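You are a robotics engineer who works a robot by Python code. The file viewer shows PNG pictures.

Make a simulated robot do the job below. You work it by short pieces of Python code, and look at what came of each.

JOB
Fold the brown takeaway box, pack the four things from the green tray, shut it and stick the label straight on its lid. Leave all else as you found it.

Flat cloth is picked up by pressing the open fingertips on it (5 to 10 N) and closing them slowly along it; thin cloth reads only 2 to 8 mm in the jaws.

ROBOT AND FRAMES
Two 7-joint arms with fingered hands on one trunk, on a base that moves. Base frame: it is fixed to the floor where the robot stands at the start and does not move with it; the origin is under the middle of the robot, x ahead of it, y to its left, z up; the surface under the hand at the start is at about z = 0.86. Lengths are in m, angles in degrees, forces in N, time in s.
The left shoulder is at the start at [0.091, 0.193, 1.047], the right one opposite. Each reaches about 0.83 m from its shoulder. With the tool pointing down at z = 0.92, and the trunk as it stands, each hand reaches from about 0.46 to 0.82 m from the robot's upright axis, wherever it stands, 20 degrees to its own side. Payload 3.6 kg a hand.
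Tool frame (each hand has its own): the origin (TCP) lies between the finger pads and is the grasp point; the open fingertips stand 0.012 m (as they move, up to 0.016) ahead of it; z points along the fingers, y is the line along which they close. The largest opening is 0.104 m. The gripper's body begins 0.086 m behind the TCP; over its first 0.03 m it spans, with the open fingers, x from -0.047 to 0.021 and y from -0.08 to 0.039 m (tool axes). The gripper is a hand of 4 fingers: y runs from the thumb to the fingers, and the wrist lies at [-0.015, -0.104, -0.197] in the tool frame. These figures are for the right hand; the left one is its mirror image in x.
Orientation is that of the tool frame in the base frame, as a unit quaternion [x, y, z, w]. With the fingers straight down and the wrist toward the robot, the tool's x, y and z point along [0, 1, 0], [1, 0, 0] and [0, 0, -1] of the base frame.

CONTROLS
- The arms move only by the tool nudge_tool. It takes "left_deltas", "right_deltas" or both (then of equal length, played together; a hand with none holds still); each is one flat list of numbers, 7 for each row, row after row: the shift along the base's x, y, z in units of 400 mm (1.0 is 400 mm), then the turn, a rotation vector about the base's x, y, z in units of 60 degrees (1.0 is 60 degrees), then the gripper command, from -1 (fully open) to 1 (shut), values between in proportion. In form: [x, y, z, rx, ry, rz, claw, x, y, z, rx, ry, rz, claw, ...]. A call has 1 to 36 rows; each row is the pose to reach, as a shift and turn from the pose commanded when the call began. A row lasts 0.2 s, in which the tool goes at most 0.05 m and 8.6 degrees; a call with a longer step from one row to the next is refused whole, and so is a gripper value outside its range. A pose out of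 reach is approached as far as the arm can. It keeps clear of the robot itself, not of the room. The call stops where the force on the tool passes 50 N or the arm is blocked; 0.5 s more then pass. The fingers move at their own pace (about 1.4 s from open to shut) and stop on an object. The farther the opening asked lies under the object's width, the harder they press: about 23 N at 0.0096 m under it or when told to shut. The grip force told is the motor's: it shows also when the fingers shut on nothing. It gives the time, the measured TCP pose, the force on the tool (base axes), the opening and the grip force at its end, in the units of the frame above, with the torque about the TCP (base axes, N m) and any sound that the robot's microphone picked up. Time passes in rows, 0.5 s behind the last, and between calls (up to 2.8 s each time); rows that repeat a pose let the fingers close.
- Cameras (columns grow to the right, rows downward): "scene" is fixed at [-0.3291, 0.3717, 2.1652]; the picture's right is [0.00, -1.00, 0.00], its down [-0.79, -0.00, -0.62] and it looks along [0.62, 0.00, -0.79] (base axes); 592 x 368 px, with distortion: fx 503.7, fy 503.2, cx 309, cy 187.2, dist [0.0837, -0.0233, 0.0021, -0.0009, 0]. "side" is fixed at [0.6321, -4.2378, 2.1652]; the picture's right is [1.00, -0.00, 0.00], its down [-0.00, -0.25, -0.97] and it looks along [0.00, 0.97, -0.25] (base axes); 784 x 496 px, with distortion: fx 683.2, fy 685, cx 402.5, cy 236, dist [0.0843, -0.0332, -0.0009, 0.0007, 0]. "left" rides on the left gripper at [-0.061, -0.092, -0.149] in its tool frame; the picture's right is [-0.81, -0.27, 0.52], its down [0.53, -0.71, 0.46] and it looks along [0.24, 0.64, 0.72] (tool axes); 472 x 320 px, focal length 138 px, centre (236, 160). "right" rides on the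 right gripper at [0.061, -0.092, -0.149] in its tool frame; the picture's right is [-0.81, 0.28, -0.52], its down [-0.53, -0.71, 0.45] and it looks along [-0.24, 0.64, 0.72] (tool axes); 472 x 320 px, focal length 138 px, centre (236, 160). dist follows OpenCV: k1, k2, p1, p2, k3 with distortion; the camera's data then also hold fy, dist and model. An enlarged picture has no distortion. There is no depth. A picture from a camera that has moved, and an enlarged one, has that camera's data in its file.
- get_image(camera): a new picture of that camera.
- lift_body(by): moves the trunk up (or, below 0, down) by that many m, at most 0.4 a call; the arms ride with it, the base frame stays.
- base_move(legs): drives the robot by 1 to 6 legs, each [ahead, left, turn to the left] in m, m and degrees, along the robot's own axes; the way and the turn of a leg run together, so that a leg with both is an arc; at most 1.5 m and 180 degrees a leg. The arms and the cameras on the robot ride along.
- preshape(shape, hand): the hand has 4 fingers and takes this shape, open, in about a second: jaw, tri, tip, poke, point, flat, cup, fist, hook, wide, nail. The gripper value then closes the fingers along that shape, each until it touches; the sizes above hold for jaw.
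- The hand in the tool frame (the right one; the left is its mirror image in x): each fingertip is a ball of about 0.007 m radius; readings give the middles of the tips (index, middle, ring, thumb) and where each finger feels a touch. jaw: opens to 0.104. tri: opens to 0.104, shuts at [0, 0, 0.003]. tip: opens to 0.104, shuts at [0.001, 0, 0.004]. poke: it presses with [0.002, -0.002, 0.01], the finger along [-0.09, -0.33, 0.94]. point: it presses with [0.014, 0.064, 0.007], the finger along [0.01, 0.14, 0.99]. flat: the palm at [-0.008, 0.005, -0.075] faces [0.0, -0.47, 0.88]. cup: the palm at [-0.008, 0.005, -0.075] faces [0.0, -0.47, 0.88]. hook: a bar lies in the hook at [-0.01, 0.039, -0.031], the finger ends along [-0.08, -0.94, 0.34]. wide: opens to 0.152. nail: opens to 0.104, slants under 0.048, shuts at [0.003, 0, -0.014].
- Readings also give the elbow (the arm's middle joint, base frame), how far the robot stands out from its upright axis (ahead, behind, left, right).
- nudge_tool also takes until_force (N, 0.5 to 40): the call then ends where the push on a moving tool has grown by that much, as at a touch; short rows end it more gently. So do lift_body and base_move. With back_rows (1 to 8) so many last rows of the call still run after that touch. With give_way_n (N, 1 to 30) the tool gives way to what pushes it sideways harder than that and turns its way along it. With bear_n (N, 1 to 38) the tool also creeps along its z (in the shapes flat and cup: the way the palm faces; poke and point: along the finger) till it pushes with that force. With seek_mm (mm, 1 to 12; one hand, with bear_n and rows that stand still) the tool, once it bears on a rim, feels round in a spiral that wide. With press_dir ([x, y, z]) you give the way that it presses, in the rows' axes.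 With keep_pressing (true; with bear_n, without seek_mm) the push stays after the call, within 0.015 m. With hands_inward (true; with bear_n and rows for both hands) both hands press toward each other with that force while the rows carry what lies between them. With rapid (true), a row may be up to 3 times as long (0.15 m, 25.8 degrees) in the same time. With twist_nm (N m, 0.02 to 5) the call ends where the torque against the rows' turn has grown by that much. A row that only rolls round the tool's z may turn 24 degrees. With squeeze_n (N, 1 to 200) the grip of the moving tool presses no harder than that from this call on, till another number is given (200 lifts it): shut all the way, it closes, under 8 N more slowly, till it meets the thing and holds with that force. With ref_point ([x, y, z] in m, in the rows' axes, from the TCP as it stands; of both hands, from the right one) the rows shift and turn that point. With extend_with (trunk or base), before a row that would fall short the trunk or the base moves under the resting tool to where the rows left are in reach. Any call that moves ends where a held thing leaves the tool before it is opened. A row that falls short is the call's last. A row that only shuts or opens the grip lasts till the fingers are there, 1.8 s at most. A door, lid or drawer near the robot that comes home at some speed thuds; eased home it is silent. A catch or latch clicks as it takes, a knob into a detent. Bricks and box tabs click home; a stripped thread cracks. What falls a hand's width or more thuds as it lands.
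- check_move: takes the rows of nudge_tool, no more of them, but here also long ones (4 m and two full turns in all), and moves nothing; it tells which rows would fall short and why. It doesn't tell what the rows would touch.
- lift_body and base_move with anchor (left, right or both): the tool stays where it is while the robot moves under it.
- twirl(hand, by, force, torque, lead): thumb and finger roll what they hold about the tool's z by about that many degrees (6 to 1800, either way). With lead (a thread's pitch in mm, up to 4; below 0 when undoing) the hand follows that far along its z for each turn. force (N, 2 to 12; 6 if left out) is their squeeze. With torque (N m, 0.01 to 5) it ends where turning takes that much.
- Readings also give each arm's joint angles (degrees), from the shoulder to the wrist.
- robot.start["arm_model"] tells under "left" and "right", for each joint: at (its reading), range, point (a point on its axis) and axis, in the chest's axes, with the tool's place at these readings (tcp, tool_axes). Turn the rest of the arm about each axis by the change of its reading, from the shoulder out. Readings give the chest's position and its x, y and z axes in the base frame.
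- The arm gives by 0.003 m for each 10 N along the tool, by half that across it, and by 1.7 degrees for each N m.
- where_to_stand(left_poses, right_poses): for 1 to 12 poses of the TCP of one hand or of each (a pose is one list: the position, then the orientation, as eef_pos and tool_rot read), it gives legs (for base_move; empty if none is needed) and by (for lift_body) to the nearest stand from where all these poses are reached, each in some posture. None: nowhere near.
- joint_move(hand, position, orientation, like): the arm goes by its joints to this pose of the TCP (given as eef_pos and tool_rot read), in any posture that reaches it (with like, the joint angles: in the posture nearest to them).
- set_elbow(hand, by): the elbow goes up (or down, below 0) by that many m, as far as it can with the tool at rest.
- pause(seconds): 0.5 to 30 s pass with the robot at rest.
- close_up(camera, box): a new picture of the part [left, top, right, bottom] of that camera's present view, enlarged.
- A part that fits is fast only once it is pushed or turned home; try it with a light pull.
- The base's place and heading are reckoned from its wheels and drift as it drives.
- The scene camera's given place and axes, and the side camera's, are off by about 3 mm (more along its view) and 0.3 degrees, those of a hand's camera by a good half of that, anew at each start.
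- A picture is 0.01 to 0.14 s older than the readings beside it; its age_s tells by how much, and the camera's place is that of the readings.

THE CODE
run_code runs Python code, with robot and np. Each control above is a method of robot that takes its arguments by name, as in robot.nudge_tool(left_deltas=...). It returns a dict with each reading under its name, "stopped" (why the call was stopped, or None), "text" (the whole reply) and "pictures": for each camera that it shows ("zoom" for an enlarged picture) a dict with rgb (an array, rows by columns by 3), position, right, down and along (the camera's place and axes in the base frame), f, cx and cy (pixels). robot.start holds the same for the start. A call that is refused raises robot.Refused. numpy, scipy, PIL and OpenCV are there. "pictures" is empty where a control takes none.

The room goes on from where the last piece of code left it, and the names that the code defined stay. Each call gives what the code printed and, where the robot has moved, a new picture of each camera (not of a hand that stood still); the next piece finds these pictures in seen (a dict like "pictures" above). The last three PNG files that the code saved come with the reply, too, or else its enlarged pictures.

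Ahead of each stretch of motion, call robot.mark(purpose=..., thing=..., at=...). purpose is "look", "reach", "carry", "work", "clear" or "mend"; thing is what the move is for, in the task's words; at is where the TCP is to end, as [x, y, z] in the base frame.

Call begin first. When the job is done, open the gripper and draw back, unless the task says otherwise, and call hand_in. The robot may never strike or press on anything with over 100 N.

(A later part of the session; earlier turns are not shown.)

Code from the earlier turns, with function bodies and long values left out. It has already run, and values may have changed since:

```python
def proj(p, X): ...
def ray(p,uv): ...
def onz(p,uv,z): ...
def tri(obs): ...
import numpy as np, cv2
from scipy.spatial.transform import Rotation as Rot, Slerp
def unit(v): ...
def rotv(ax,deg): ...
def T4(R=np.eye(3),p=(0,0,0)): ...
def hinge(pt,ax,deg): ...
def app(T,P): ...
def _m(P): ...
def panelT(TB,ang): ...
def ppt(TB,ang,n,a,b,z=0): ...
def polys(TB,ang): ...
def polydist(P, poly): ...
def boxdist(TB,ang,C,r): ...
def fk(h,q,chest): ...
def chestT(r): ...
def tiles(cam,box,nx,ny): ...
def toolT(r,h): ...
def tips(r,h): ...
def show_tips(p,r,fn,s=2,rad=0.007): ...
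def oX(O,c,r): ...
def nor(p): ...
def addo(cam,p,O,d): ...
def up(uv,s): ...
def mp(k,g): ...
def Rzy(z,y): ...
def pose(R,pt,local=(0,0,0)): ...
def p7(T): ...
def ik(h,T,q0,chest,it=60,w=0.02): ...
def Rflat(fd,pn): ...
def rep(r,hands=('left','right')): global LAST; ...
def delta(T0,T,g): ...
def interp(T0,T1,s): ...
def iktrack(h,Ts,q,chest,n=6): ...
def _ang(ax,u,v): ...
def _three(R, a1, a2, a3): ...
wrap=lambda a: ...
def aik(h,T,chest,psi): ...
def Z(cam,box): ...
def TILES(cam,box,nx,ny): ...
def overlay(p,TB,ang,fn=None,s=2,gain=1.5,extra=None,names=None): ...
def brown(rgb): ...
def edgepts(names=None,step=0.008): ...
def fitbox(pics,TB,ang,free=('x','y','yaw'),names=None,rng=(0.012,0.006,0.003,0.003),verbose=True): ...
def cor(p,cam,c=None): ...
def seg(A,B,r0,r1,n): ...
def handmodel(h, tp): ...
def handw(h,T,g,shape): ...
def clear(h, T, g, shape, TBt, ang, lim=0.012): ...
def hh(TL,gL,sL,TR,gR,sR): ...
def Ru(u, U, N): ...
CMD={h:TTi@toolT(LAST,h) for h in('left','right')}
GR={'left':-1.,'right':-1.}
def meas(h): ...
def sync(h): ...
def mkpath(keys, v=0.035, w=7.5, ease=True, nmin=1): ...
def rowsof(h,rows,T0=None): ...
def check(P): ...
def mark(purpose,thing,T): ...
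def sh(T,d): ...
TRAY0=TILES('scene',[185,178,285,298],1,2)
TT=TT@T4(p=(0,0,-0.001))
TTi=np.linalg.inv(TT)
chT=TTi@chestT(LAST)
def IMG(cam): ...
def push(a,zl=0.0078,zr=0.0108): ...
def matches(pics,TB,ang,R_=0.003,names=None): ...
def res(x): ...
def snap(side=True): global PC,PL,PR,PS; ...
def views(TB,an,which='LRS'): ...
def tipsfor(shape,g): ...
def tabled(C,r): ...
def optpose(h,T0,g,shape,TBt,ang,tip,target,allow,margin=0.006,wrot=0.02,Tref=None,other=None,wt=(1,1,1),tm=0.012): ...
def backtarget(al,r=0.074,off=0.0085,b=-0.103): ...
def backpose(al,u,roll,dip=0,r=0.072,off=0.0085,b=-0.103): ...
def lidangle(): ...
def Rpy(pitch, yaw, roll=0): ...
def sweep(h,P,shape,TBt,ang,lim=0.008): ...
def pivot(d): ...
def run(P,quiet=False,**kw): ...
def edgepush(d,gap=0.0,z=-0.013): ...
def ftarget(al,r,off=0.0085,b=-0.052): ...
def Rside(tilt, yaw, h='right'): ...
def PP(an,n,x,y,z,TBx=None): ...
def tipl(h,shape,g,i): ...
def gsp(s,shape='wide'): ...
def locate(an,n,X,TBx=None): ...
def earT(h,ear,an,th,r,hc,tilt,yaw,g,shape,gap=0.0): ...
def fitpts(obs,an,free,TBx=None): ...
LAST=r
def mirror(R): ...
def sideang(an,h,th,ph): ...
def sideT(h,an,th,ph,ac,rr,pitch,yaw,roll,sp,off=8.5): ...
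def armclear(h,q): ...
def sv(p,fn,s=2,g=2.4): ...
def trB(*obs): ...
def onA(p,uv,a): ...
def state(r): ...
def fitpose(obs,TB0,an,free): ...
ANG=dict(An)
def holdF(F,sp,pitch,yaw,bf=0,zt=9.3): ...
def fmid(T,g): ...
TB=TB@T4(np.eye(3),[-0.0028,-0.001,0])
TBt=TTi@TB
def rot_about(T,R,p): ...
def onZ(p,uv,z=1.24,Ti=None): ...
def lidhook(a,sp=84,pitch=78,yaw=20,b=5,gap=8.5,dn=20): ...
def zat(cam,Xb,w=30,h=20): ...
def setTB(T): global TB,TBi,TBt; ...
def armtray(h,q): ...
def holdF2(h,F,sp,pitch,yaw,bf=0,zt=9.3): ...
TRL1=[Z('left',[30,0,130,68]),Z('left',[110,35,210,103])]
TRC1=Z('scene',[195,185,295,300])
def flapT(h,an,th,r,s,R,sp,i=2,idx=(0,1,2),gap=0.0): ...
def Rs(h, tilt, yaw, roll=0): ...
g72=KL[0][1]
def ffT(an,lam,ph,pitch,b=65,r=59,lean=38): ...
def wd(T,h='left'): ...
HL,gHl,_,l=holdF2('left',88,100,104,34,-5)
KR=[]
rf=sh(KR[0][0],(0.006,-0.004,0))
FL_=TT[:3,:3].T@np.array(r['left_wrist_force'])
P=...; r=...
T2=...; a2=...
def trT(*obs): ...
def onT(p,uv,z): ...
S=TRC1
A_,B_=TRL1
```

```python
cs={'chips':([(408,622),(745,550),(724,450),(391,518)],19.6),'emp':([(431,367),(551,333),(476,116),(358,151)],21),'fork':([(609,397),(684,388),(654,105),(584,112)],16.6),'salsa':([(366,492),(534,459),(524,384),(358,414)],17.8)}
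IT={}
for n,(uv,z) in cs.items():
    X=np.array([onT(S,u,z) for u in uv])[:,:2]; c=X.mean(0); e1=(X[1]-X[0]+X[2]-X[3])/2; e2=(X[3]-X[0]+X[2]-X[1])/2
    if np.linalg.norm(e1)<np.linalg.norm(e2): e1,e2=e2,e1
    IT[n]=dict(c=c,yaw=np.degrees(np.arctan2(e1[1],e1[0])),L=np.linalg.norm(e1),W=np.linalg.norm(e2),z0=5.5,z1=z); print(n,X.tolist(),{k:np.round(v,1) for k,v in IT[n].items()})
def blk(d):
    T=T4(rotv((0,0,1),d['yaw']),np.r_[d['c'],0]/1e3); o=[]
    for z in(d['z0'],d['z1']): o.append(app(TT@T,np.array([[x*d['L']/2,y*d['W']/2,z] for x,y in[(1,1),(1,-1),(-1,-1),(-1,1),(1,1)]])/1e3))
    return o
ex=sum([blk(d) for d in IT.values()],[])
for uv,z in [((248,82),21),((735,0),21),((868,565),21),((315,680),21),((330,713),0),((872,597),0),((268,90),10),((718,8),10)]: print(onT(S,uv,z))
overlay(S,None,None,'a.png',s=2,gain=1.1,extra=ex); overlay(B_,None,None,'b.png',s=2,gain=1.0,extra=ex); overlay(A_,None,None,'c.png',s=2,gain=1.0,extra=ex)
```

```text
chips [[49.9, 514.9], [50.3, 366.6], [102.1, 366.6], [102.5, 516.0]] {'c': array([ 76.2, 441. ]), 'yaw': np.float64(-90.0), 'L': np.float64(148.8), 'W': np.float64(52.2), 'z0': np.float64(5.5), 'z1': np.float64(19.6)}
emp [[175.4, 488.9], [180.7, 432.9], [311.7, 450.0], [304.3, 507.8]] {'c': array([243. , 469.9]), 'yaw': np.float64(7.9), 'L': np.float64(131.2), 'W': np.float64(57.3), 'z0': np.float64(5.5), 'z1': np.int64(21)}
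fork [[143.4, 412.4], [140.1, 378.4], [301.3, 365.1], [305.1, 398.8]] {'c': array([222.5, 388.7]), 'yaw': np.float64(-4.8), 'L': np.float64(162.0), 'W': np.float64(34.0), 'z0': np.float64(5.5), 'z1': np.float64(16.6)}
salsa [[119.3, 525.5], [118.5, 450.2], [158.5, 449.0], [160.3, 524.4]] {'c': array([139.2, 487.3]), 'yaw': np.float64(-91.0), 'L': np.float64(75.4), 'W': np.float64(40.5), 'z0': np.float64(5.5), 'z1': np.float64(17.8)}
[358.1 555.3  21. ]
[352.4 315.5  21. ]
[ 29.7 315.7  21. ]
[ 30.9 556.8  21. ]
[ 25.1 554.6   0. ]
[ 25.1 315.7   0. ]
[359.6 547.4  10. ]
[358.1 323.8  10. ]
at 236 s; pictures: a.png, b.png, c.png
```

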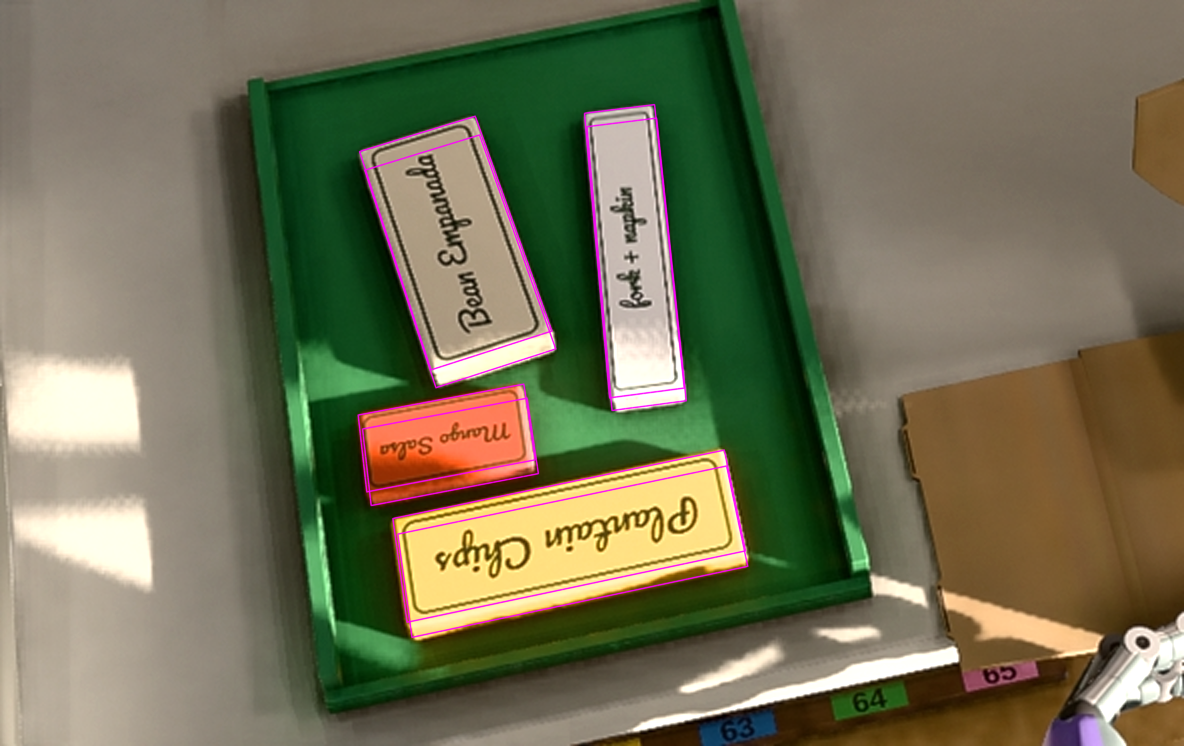

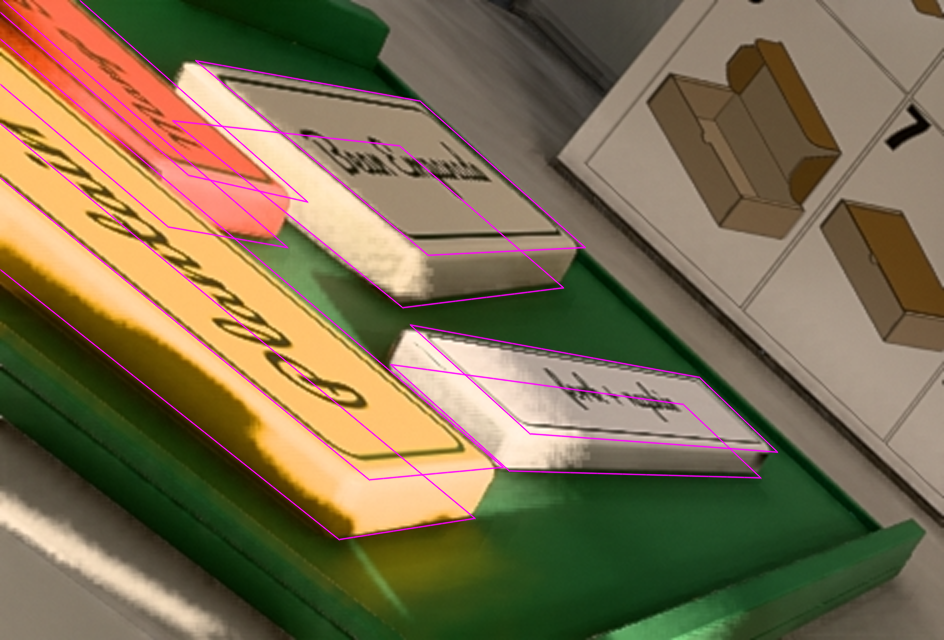

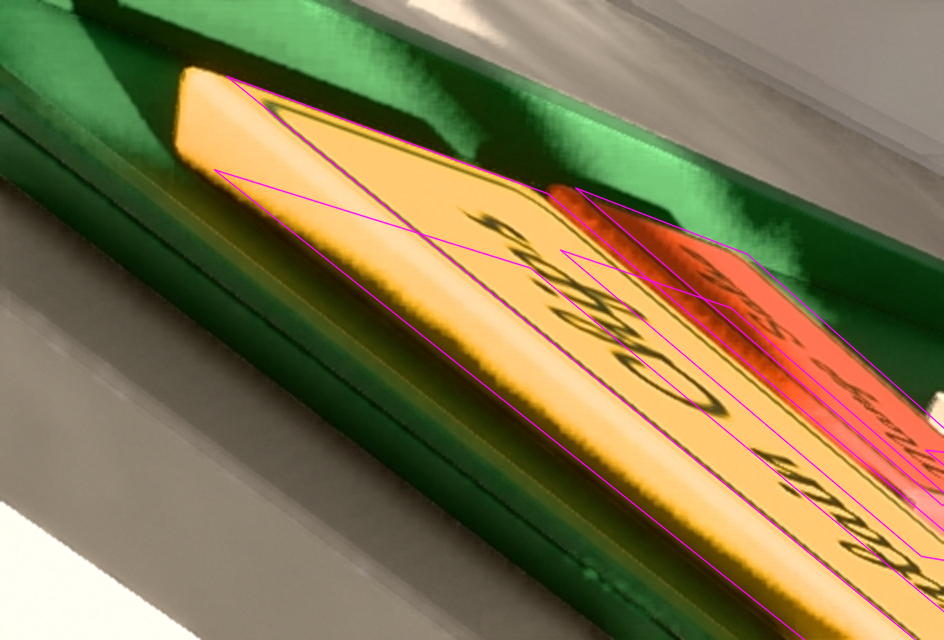

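```python
IT['chips'].update(c=np.array([75.3,441.]),W=55,L=150,z0=6,z1=20.5); IT['emp'].update(c=np.array([242,469.5]),L=133,W=57,z0=6,z1=22)
IT['fork'].update(c=np.array([221.5,388.8]),L=163,W=34,z0=6,z1=17); IT['salsa'].update(c=np.array([138,487.3]),L=76,W=43,z0=6,z1=18.5)
def Rdown(ydir,lean=4):
    # left hand, fingers straight down, tool y heading ydir (deg from +a, ccw); lean lowers the ring side
    return rotv((0,0,1),ydir)@mirror(Rpy(90,0,0))@rotv((0,1,0),-lean)
print([ (j['range']) for j in robot.start['arm_model']['left']['joints']] if 'joints' in robot.start['arm_model']['left'] else robot.start['arm_model']['left'].keys())
qL=np.array(LAST['left_joint angles'],float)
for n,yd in [('emp',97.9),('emp',-82.1),('fork',85.2),('fork',-94.8),('salsa',89),('salsa',-91),('salsa',-1),('chips',0)]:
    T=T4(Rdown(yd),np.r_[IT[n]['c'],17.5]/1e3); Tm=T4(Rdown(yd/2),np.array([.07,.25,.16]))
    q,e,pts=iktrack('left',[Tm,T],qL,chT,n=12)[-1]
    rr=robot.check_move(left_deltas=rowsof('left',[(Tm,0),(sh(T,(0,0,0.08)),0),(T,0)]))
    print(n,yd,int(wd(T)),q.round(),round(e,3),(pts[3]*1e3).round(),armtray('left',q),'|',rr['text'].split('\n')[0][:230])
```

```text
dict_keys(['at', 'range', 'point', 'axis', 'slides', 'tcp', 'tool_axes'])
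emp 97.9 552 [ 90.  45. -67.  59.  37. -94. 111.] 0.0 [-58. 391. 248.] tray 131 table 163 bmax 450 | every row is in reach
emp -82.1 674 [  94.   42.  -44.   19.   88.  -95. -108.] 0.058 [-43. 383. 272.] tray 151 table 183 bmax 546 | left hand would fall short: row 2, 3 (row 2: the arm is stretched; short by 0.054 m and 8.0 degrees; no clear posture reaches the last pose from here; it does with the base 0.071 m ahead and 0.071 to the left and the trunk moved b
fork 85.2 492 [  78.   46.  -55.   82.   29. -102.  110.] 0.0 [-83. 399. 214.] tray 117 table 149 bmax 458 | every row is in reach
fork -94.8 630 [  99.   33.  -55.   10.   92. -100. -117.] 0.022 [-12. 338. 279.] tray 148 table 180 bmax 491 | left hand would fall short: row 2, 3 (row 2: the arm is stretched; short by 0.017 m and 4.0 degrees; the last pose is in reach with the trunk moved by -0.1 m; with extend_with the robot looks for a place from which the rows are in
salsa 89 452 [ 71.  68. -56.  94.  39. -95. 114.] 0.0 [-166.  470.  253.] tray 135 table 165 bmax 529 | every row is in reach
salsa -91 615 [  95.   46.  -54.   11.   94. -105. -125.] 0.01 [-52. 395. 276.] tray 145 table 177 bmax 584 | left hand would fall short: row 2, 3 (row 2: the arm is stretched; short by 0.003 m and 0.0 degrees; the last pose is in reach with the trunk moved by -0.05 m; with extend_with the robot looks for a place from which the rows are i
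salsa -1 472 [ 56.  86. -50.  88.  91. -34.   0.] 0.0 [-238.  500.  310.] tray 163 table 190 bmax 574 | every row is in reach
chips 0 397 [ 51.  98. -57. 109.  72. -22.  28.] 0.0 [-273.  504.  366.] tray 197 table 219 bmax 563 | every row is in reach
at 236 s; pictures: scene, side
```

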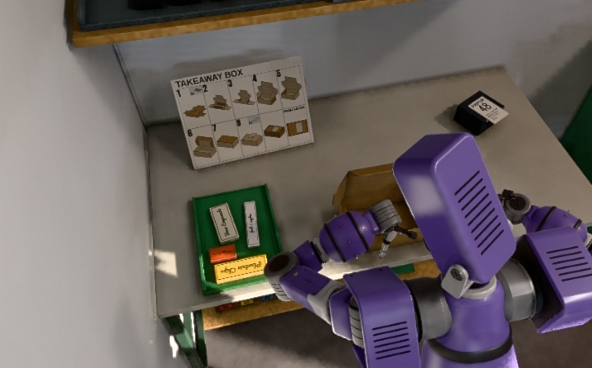

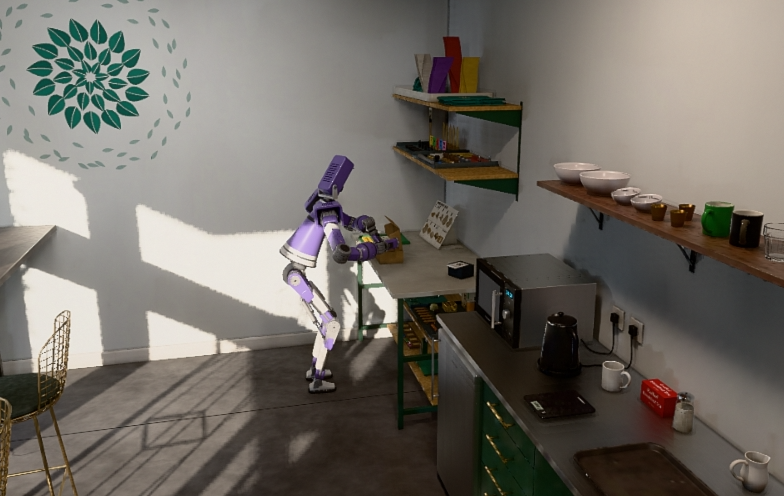

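```python
setTB(T2); ANG.update(B=88.7,F=89,lid=4,lL=44,lR=45,lF=45)
def itT(d): return T4(rotv((0,0,1),d['yaw']),np.r_[d['c'],(d['z0']+d['z1'])/2]/1e3),np.array([d['L'],d['W'],d['z1']-d['z0']])/2e3
RIM={'rimR':dict(c=[192,320],yaw=0,L=334,W=9,z0=0,z1=21),'rimL':dict(c=[192,551.5],yaw=0,L=334,W=9,z0=0,z1=21),'rimF':dict(c=[28.5,436],yaw=90,L=240,W=7,z0=0,z1=11),'trayfloor':dict(c=[192,436],yaw=0,L=334,W=240,z0=0,z1=6)}
def bd(C,d):
    T,hf=itT(d); q=np.abs(app(np.linalg.inv(T),C))-hf; return np.linalg.norm(np.maximum(q,0),axis=1)+np.minimum(q.max(1),0)
def clr2(T,g,held=None,lim=0.006,an=None,skip=(),h='left'):
    an=ANG if an is None else an; C,r,Lb=handw(h,T,g,'jaw'); o=[]
    if held:
        n,G=held; hf=itT(IT[n])[1]; Q=np.array([[x,y,z] for x in np.linspace(-1,1,9) for y in(-1,0,1) for z in(-1,1)])*hf
        C=np.r_[C,app(T@G,Q)]; r=np.r_[r,np.zeros(len(Q))]; Lb=np.r_[Lb,['ITEM']*len(Q)]
    D=dict(boxdist(TBt,an,C,r))
    for n,d in {**IT,**RIM}.items():
        if n not in skip and not(held and n==held[0]): D[n]=bd(C,d)-r
    for n,d in D.items():
        if d.min()<lim: o.append((round(d.min()*1e3),n+':'+Lb[d.argmin()]))
    return ' '.join('%s%+d'%(l,d) for d,l in sorted(o))
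def sw2(P,held=None,lim=0.006,h='left',**k):
    for i,(T,g) in enumerate(P[h]):
        c=clr2(T,g,held,lim,h=h,**k)
        if c: print('  row',i,c)
    print('  n',len(P[h]),'min wd',int(min(wd(T,h) for T,g in P[h])))
def graspT(n,ydir,off,zt,sp):
    # off: thumb's place along the tool's x from the pack's middle; zt: height of the lowest tip's middle
    R=Rdown(ydir); g=gsp(sp,'jaw'); tp=np.array([tipl('left','jaw',g,j) for j in range(4)])
    T=pose(R,np.r_[IT[n]['c'],0]/1e3+rotv((0,0,1),ydir)@np.array([0,off/1e3,0]),(0,0.0,0.004))
    return sh(T,(0,0,zt/1e3-app(T,tp)[:,2].min())),g
GS,gS=graspT('salsa',89,-5,13.7,76+14+9); print((GS[:3,3]*1e3).round(1),(app(GS,np.array([tipl('left','jaw',gS,j) for j in range(4)]))*1e3).round(1).tolist(),clr2(GS,gS))
rr_=[flapT('right',dict(ANG,lid=lam),th,r_,53,Rs('right',tl,yw,0),72)[:2] for th,r_,tl,yw,lam in[(70,47,8,6,7),(40,50,9,10,4.5)]]
RW=pose(Rs('right',12,8,0),(0.165,-0.205,0.182))
L0=CMD['left']; HS=sh(GS,(0,0,0.05))
l1=sh(L0,(-0.001,0,0.018)); l2=pose(interp(L0,HS,0.15)[:3,:3],(0.066,0.025,0.112)); l3=pose(interp(L0,HS,0.55)[:3,:3],(0.082,0.16,0.125)); l4=pose(interp(L0,HS,0.9)[:3,:3],(0.125,0.38,0.105))
P=mkpath({'right':rr_+[(interp(rr_[1][0],RW,0.6),g72)]+[(RW,g72)]*4,'left':[(L0,gHl),(L0,gHl),(l1,gHl),(l2,gHl),(l3,gS),(l4,gS),(HS,gS)]},v=[0.012,0.014,0.02,0.04,0.045,0.045,0.04],w=8)
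sw2(P); sw2({'right':P['right'][5:]},h='right'); check(P)
tr=iktrack('left',[T for T,g in P['left']],qL,chT,n=2); print([(int(q[3]),int(p[3][1]*1e3)) for q,e,p in tr])
```

```text
[142.7 487.2  19.9] [[149.9, 536.7, 15.4], [133.0, 537.0, 13.7], [115.8, 537.3, 16.5], [142.1, 437.8, 16.4]] rimL:tip1-1 trayfloor:tip1+1 salsa:tht+4
  row 0 base:tip2-8 F:thb-1
  row 1 base:tip2-8 F:thb-1
  row 2 base:tip2-8 F:thb-1
  row 3 base:tip2-8 F:thb-1
  row 4 base:tip2-7 F:thb-1
  row 5 base:tip1-5 F:thb+3
  n 28 min wd 296
  n 23 min wd 369
28 rows: ['every row is in reach']
[(121, 327), (121, 327), (121, 327), (121, 327), (121, 326), (122, 326), (123, 325), (124, 321), (125, 315), (126, 314), (127, 318), (128, 325), (129, 336), (130, 349), (131, 365), (132, 379), (132, 393), (132, 407), (131, 421), (129, 435), (126, 447), (122, 456), (118, 463), (114, 468), (109, 472), (104, 474), (99, 475), (96, 475)]
at 236 s; pictures: scene, side
```

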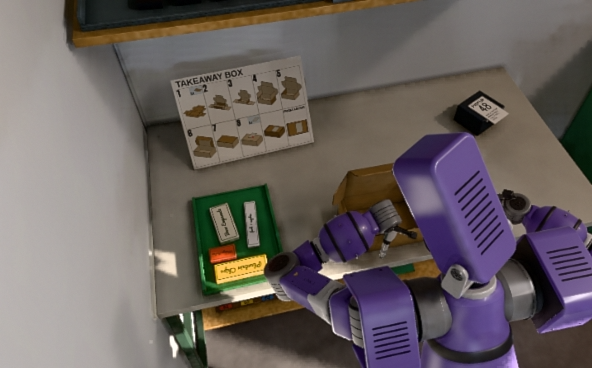

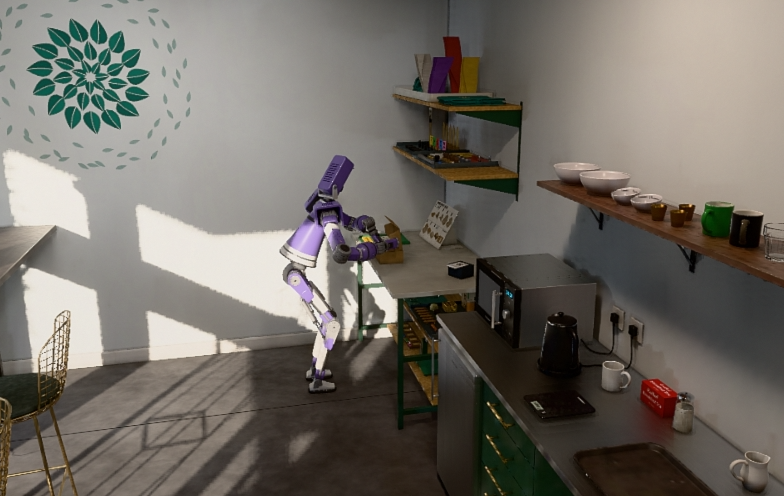

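```python
print(LAST['right_fingertips'])
_tf0=tipsfor
def tipsfor(shape,g):
    t=_tf0(shape,g)
    if shape=='jaw':
        o=(1-g)/2; t[:,2]=[np.interp(o,[0,.7,1],[.004,.0042,.003]),.0041,0.0,np.interp(o,[0,.7,1],[.003,.0032,.002])]
    return t
def graspT(n,ydir,off,zt,sp,lean=2,dy=0):
    g=gsp(sp,'jaw'); tp=np.array([tipl('left','jaw',g,j) for j in range(4)])
    R=Rdown(ydir,lean)@rotv((1,0,0),-np.degrees(0.0012/(sp/1e3)))
    T=pose(R,np.r_[IT[n]['c'],0]/1e3+rotv((0,0,1),ydir)@np.array([dy/1e3,off/1e3,0]),(0,0.0,0.004))
    return sh(T,(0,0,zt/1e3-app(T,tp)[:,2].min())),g
GS,gS=graspT('salsa',89,-5,13.6,76+14+8,dy=-1.5); print((GS[:3,3]*1e3).round(1),(app(GS,np.array([tipl('left','jaw',gS,j) for j in range(4)]))*1e3).round(1).tolist(),clr2(GS,gS))
HS=sh(GS,(0,0,0.04))
l2=pose(interp(L0,HS,0.15)[:3,:3],(0.066,0.025,0.112)); l3=pose(interp(L0,HS,0.55)[:3,:3],(0.082,0.16,0.125)); l4=pose(interp(L0,HS,0.9)[:3,:3],(0.125,0.38,0.1))
P=mkpath({'right':rr_+[(interp(rr_[1][0],RW,0.6),g72)]+[(RW,g72)]*4,'left':[(L0,gHl),(L0,gHl),(l1,gHl),(l2,gHl),(l3,gS),(l4,gS),(HS,gS)]},v=[0.012,0.014,0.02,0.04,0.045,0.045,0.04],w=8)
mark('reach','the Mango Salsa pack',GS)
r=run(P); print(r['left_fingertips'])
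snap(); T2,a2=fitbox([PL,PR,PS,PC],TB,ANG,free=('x','y','yaw','F','B','lid','lL','lR','lF'),rng=(0.008,0.005,0.003))
print((TTi@T2)[:3,3]*1e3,np.degrees(Rot.from_matrix((TTi@T2)[:3,:3]).as_rotvec()),{k:round(float(v),1) for k,v in a2.items()})
ex=sum([blk(d) for d in list(IT.values())+list(RIM.values())[:3]],[])
def zT(cam,X,w,h):
    u=proj(IMG(cam),app(TT,np.array(X)/1e3)); return Z(cam,[max(0,int(u[0]-w/2)),max(0,int(u[1]-h/2)),int(u[0]+w/2),int(u[1]+h/2)])
p=zT('left',(150,470,15),180,122); overlay(p,None,None,'a.png',s=2.4,gain=1.1,extra=ex); overlay(PR,T2,a2,'b.png',s=2.5); overlay(PC,T2,a2,'c.png',s=2)
```

```text
[[0.0063, 0.0371, 0.0046], [-0.0106, 0.0339, 0.0024], [-0.0282, 0.0361, 0.0001], [-0.0001, -0.0371, 0.003]]
[142.8 485.7  17.5] [[149.8, 534.7, 14.5], [132.8, 535.0, 13.6], [115.7, 535.2, 17.1], [142.1, 436.8, 14.1]] rimL:tip1+1 trayfloor:tip1+1 salsa:tip0+3
t 243.1 stopped: None
right T-pos [ 165.7 -205.2  182.1] F [ 0.3 -0.4 -0.1] w 0.0569 gf 0.1 q [38.6, 69.4, -23.2, 109.1, 135.4, -20.7, 13.7] elb [-237. -482.  226.]
left T-pos [143.6 484.1  57. ] F [ 0.1 -0.8 -0.3] w 0.0852 gf 0.1 q [108.3, 70.0, -96.6, 94.2, 51.8, -92.4, 118.4] elb [-144.  474.  321.]
  | left joints allow a turn about the tool's z of: [90.0, -90.0]
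  | right joints allow a turn about the tool's z of: [170.0, -130.0]
  err right [ 0.7 -0.2  0.1] [0.2 0.1 0.1]
  err left [ 0.8 -1.6 -0.5] [-0.1 -0.  -0.1]
[[-0.007, 0.0496, 0.0041], [0.0114, 0.0498, 0.0043], [0.0278, 0.0497, 0.0002], [0.0001, -0.0496, 0.0027]]
n 831 med 1.53 {'x': np.float64(7.9), 'y': np.float64(0.85), 'yaw': np.float64(0.38), 'F': np.float64(0.99), 'B': np.float64(-0.2), 'lid': np.float64(0.61), 'lL': np.float64(2.45), 'lR': np.float64(-0.83), 'lF': np.float64(0.99)} {np.str_('lR'): 37, np.str_('oL'): 51, np.str_('B'): 41, np.str_('BR'): 32, np.str_('sL'): 18, np.str_('FL'): 23, np.str_('lid'): 90, np.str_('base'): 145, np.str_('lF'): 74, np.str_('lL'): 62, np.str_('sR'): 11, np.str_('F'): 78, np.str_('iL'): 31, np.str_('FR'): 18, np.str_('iR'): 39, np.str_('oR'): 58, np.str_('BL'): 23}
[133.0886  -4.2895   1.    ] [ 0.     0.    -0.238] {'B': 88.5, 'BL': 90.0, 'BR': 90.0, 'F': 90.0, 'FL': 90.0, 'FR': 90.0, 'lid': 4.6, 'oR': 90.0, 'sR': 90.0, 'iR': 90.0, 'lL': 46.5, 'lR': 44.2, 'lF': 46.0, 'oL': 90.0, 'sL': 90.0, 'iL': 90.0}
at 243 s; pictures: scene, right, left, side, a.png, b.png, c.png
```

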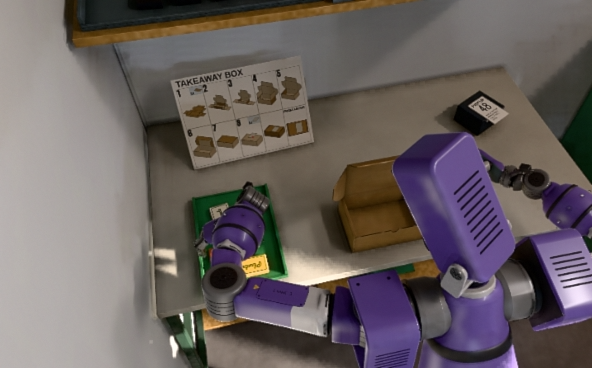

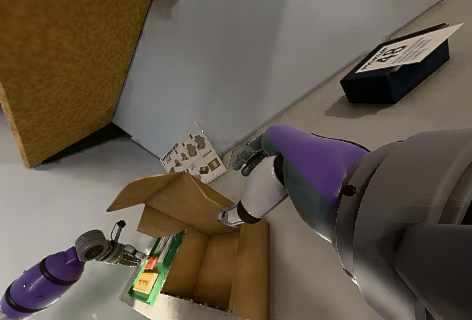

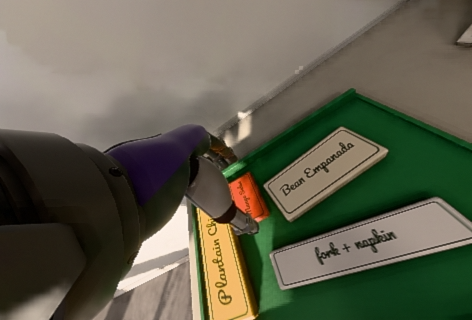

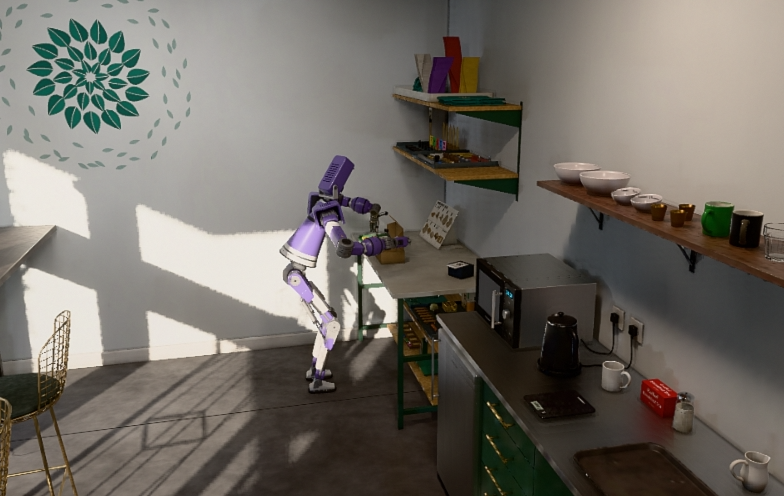

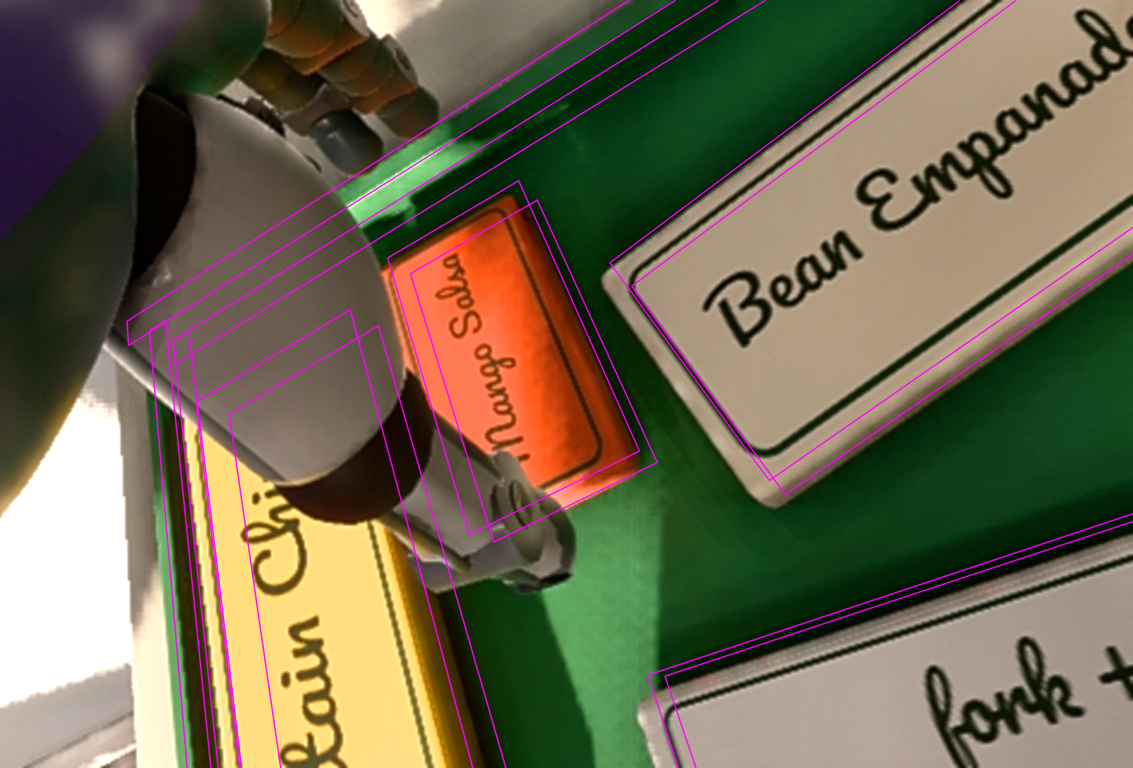

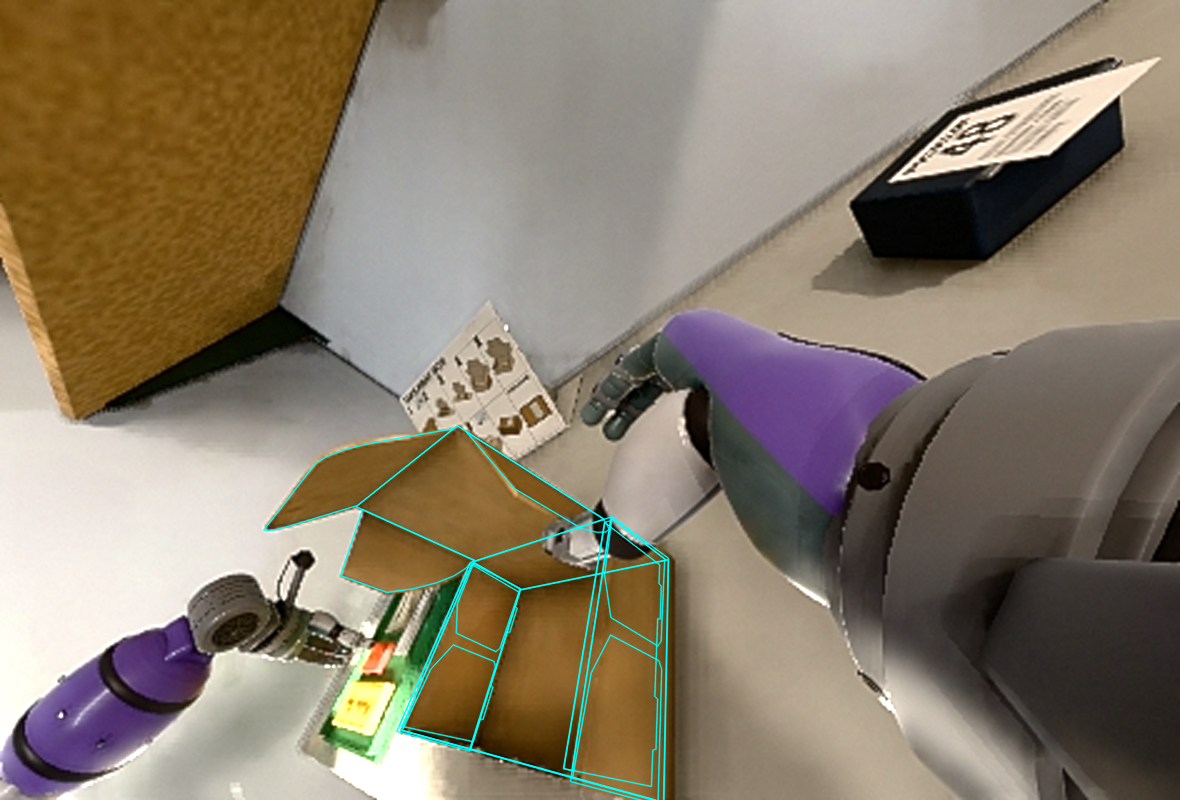

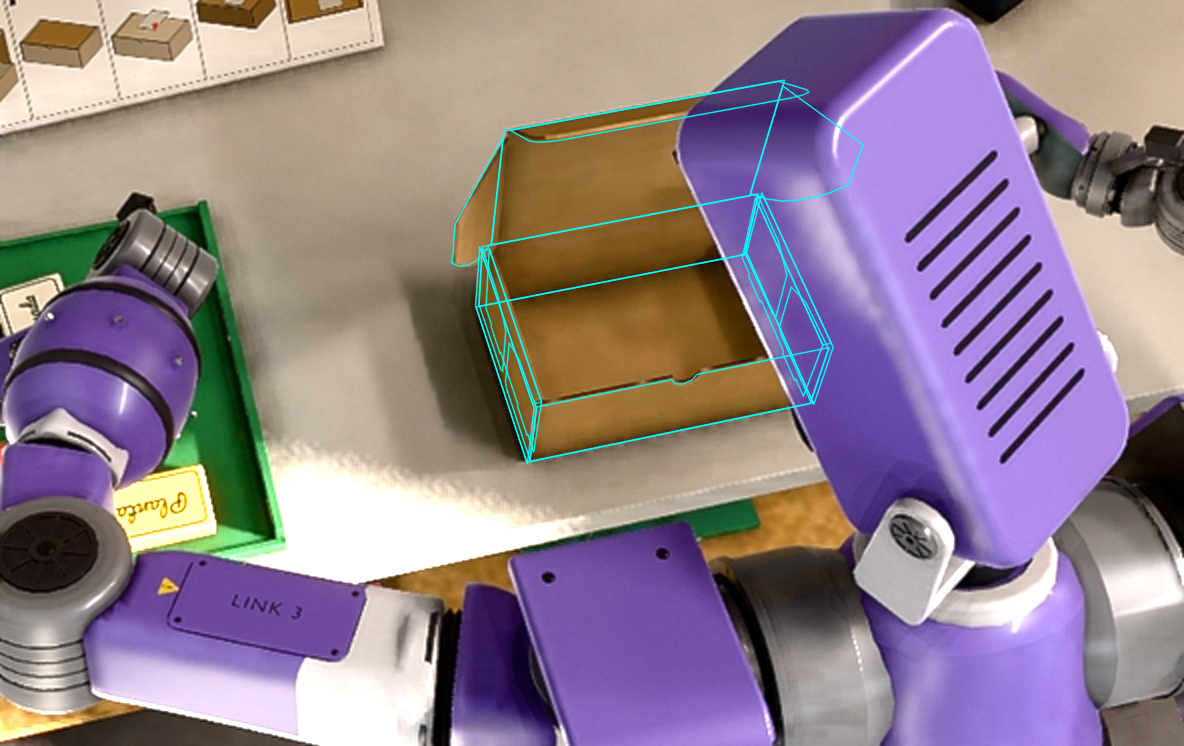

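```python
setTB(T2); ANG.update(B=88.5,F=90,lid=4.6,lL=46,lR=44.5,lF=46)
LAB3=Z('right',[330,15,470,110])
for d in list(IT.values())+list(RIM.values()): d['c']=np.array(d['c'],float)+[-2.5,-1.3]
GS,gS=graspT('salsa',89,-5,13.6,76+14+8,dy=-0.5)
def gw(w): return 1-2*w/104
P=mkpath({'left':[(sh(GS,(0,0,0.012)),gS),(GS,gS)]},v=[0.02,0.008])
mark('reach','the Mango Salsa pack',GS)
r=run(P)
if not r['stopped'] and abs(r['left_wrist_force'][2])<6:
    r=run({'left':[(GS,gw(76-6))]*2},squeeze_n=12); print(r['left_fingertips'])
p=zT('left',(140,480,15),150,100); overlay(p,None,None,'a.png',s=2.4,gain=1.1,extra=sum([blk(d) for d in IT.values()],[])); sv(LAB3,'b.png',2,1.2)
```

```text
t 244.2 stopped: None
left T-pos [141.2 484.6  19.2] F [ 0.4 -1.6  3.1] w 0.0847 gf 0.2 q [103.5, 68.5, -97.4, 92.2, 49.9, -88.3, 121.5] elb [-141.  468.  304.]
  | left_touch: [-, [0.0109, 0.0615, -0.0038], -, -]
  | left joints allow a turn about the tool's z of: [80.0, -90.0]
  err left [ 0.8 -0.8  1.7] [ 0.2 -0.1 -0.1]
t 245.1 stopped: None
left T-pos [140.4 485.6  17.9] F [-0.3 -0.2  4.5] w 0.0709 gf 9.9 q [103.5, 68.6, -97.4, 92.2, 49.9, -88.1, 121.4] elb [-141.  468.  304.]
  | left_mean force: [-0.06, -0.33, 2.86]
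  | left_touch: [[-0.005, 0.0374, 0.0045], [0.0138, 0.0414, 0.0088], [0.0282, 0.0372, 0.0014], [0.0, -0.0416, 0.0058]]
  | right_mean force: [-0.26, 0.29, 0.06]
  | left joints allow a turn about the tool's z of: [80.0, -90.0]
  err left [0.1 0.2 0.4] [ 0.1 -0.1 -0.1]
[[-0.0063, 0.0418, 0.0048], [0.0111, 0.0428, 0.004], [0.028, 0.0433, -0.0004], [0.0, -0.0444, 0.0032]]
at 245 s; pictures: scene, left, side, a.png, b.png
```

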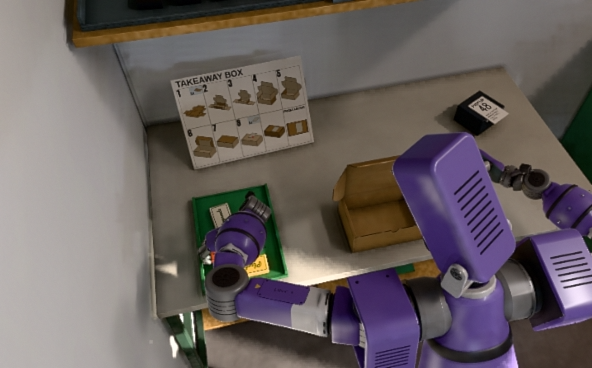

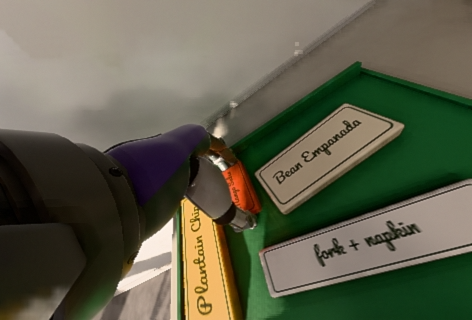

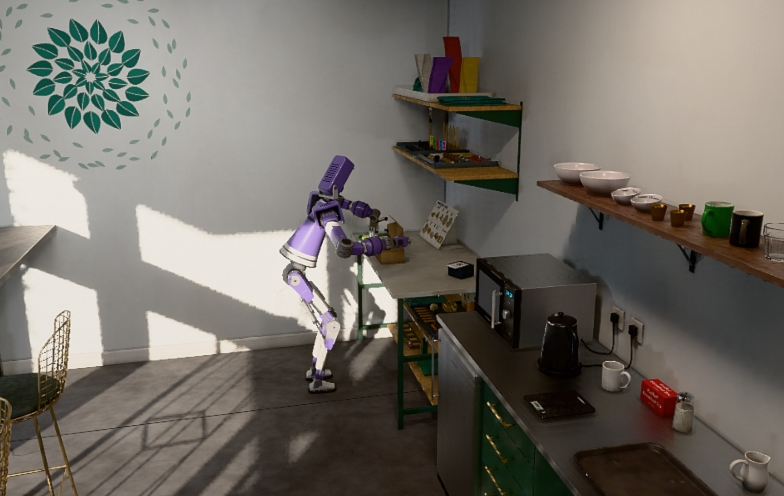

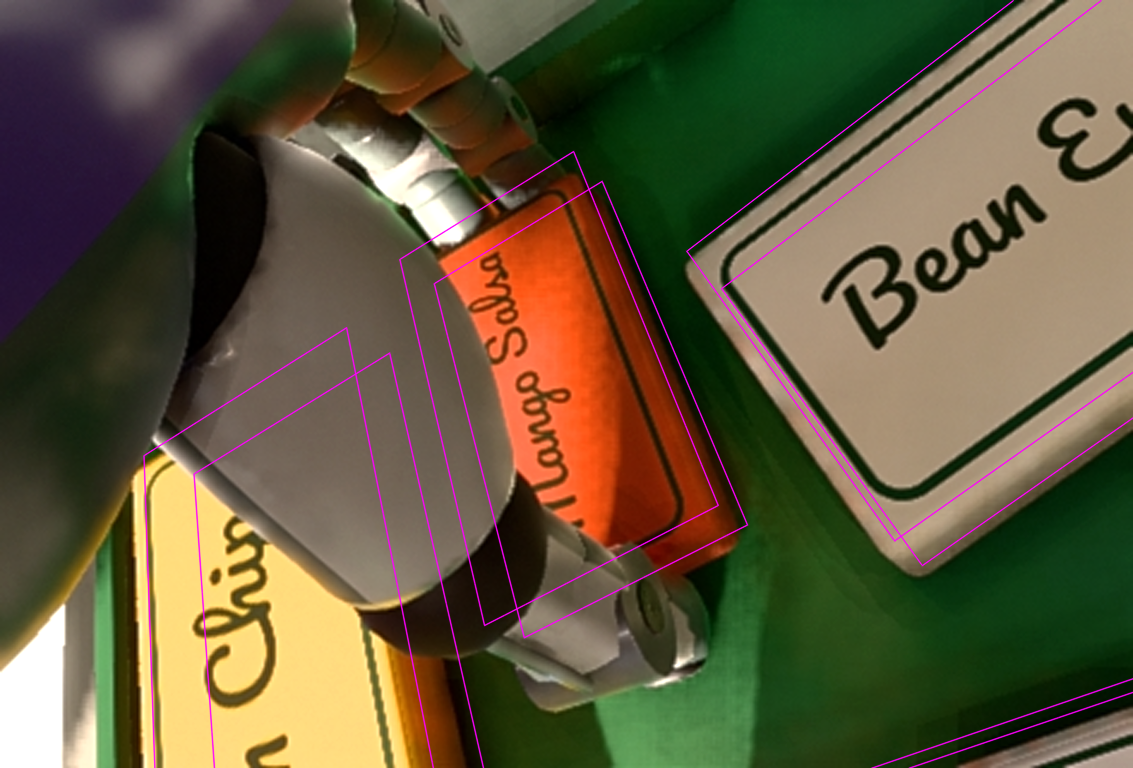

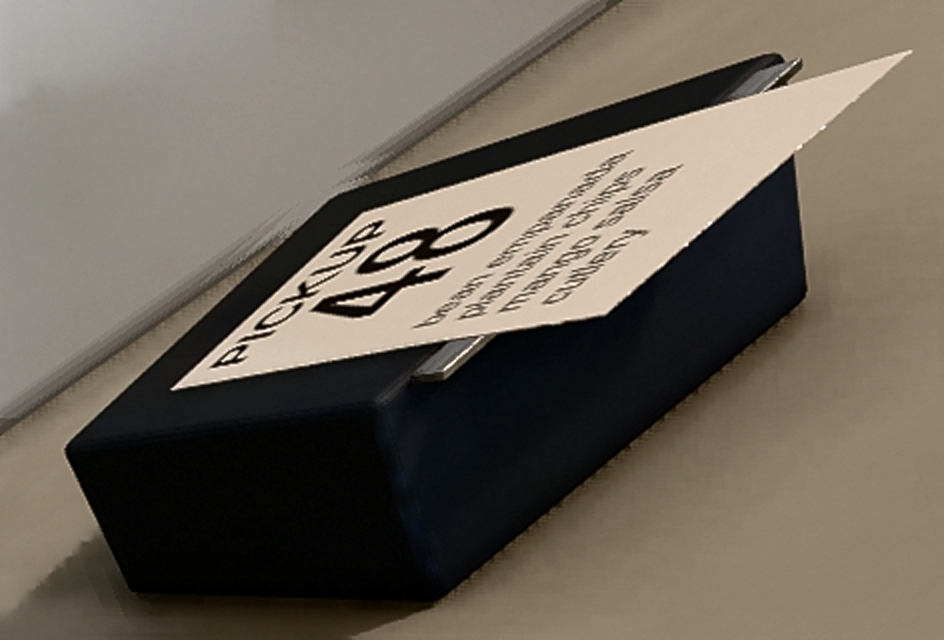

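```python
IT['salsa'].update(z0=6.8); RIM['trayfloor']['z1']=6.8
def place(n,Tg,ab,zb,dyaw):
    # Tg: TCP at the grasp; turn by dyaw about the vertical, pack's middle to box (a,b), its bottom to height zb
    Ti,hf=itT(IT[n]); G=np.linalg.inv(Tg)@Ti
    c=app(TBt,np.array([ab[0],ab[1],0])/1e3); To=T4(rotv((0,0,1),dyaw)@Ti[:3,:3],np.array([c[0],c[1],zb/1e3+hf[2]]))
    return To@np.linalg.inv(G),G,To
def yawto(T,Tref,dyaw,p): return T4(rotv((0,0,1),dyaw)@Tref[:3,:3],np.array(p)/1e3)
byaw=np.degrees(Rot.from_matrix(TBt[:3,:3]).as_rotvec()[2])
gI=GR['left']; PS_,G,To=place('salsa',GS,(2,-76),2.5,-89+byaw)
K=[sh(GS,(0,0,0.03)),yawto(0,GS,-20,(122,400,95)),yawto(0,GS,-48,(98,175,122)),yawto(0,GS,-78,(118,10,120)),sh(PS_,(-0.002,0.004,0.08)),sh(PS_,(0,0,0.02)),sh(PS_,(0,0,0.0))]
P=mkpath({'left':K},v=[0.015,0.04,0.045,0.04,0.03,0.025,0.01],w=7.5)
sw2(P,('salsa',G),0.008); check(P); print((PS_[:3,3]*1e3).round(1),[hh(T,g,'jaw',meas('right'),g72,'jaw') for T,g in P['left'][-10::3]]); print(clr2(PS_,gS,('salsa',G),0.012))
```

```text
row 0 trayfloor:tip1+6 rimL:tip1+7
  row 12 lL:prox+1
  row 24 base:tip1+2
  row 25 base:tip1+0
  n 26 min wd 294
26 rows: ['every row is in reach']
[134.2 -85.2  13.2] ['160(cam,tht)', '93(palm,tht)', '86(cam,tht)', '86(cam,tht)']
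base:tip1+0 B:prox+7 iR:prox+12 sR:prox+12
at 245 s; pictures: scene, side
```

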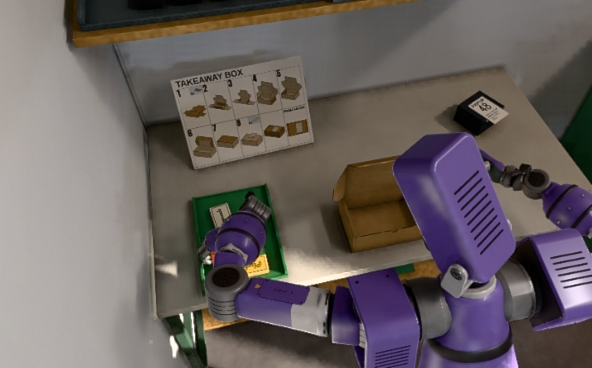

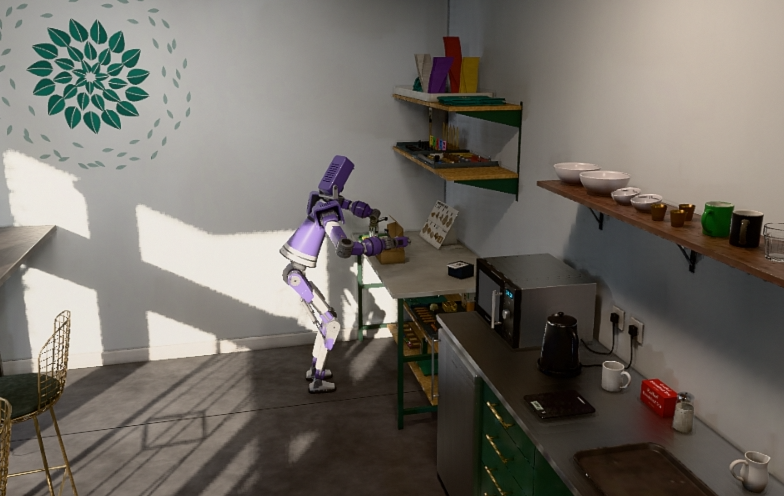

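```python
PS_,G,To=place('salsa',GS,(-2,-76),2.6,-89+byaw)
K=[sh(GS,(0,0,0.03)),yawto(0,GS,-18,(115,400,95)),yawto(0,GS,-42,(82,175,120)),yawto(0,GS,-74,(108,10,120)),sh(PS_,(-0.002,0.004,0.08)),sh(PS_,(0,0,0.02)),sh(PS_,(0,0,0.0))]
P=mkpath({'left':K},v=[0.015,0.04,0.045,0.04,0.03,0.025,0.01],w=7.5)
sw2(P,('salsa',G),0.010)
mark('carry','the Mango Salsa pack, into the box',PS_)
r=run(P); print(r['left_fingertips'])
def setIT(n,To):
    IT[n]['c']=To[:2,3]*1e3; H=IT[n]['z1']-IT[n]['z0']; IT[n]['z0']=To[2,3]*1e3-H/2; IT[n]['z1']=IT[n]['z0']+H; IT[n]['yaw']=np.degrees(np.arctan2(To[1,0],To[0,0]))
setIT('salsa',To)
snap(); overlay(PL,TB,ANG,'a.png',s=2.5,extra=blk(IT['salsa'])); overlay(PR,TB,ANG,'b.png',s=2.5,extra=blk(IT['salsa']))
```

```text
row 0 trayfloor:tip1+6 rimL:tip1+8
  row 23 base:tip1+3
  row 24 base:tip1+0
  n 25 min wd 287
t 250.4 stopped: None
left T-pos [131.  -86.3  15.4] F [ 0.3 -0.3 -0.4] w 0.0686 gf 0.7 q [109.3, 9.5, -108.0, 103.3, 41.0, -79.2, 107.3] elb [ 29. 213. 298.]
  | left_touch: [[-0.007, 0.0357, 0.0032], [0.0119, 0.0363, 0.0037], -, [0.0005, -0.0383, 0.0027]]
  | left joints allow a turn about the tool's z of: [70.0, -70.0]
  err left [ 0.8 -1.2  2.1] [-0.1 -0.1  0.2]
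[[-0.0063, 0.0418, 0.0048], [0.01, 0.0421, 0.0044], [0.0275, 0.0432, -0.0001], [0.0005, -0.0442, 0.0019]]
at 250 s; pictures: scene, left, side, a.png, b.png
```

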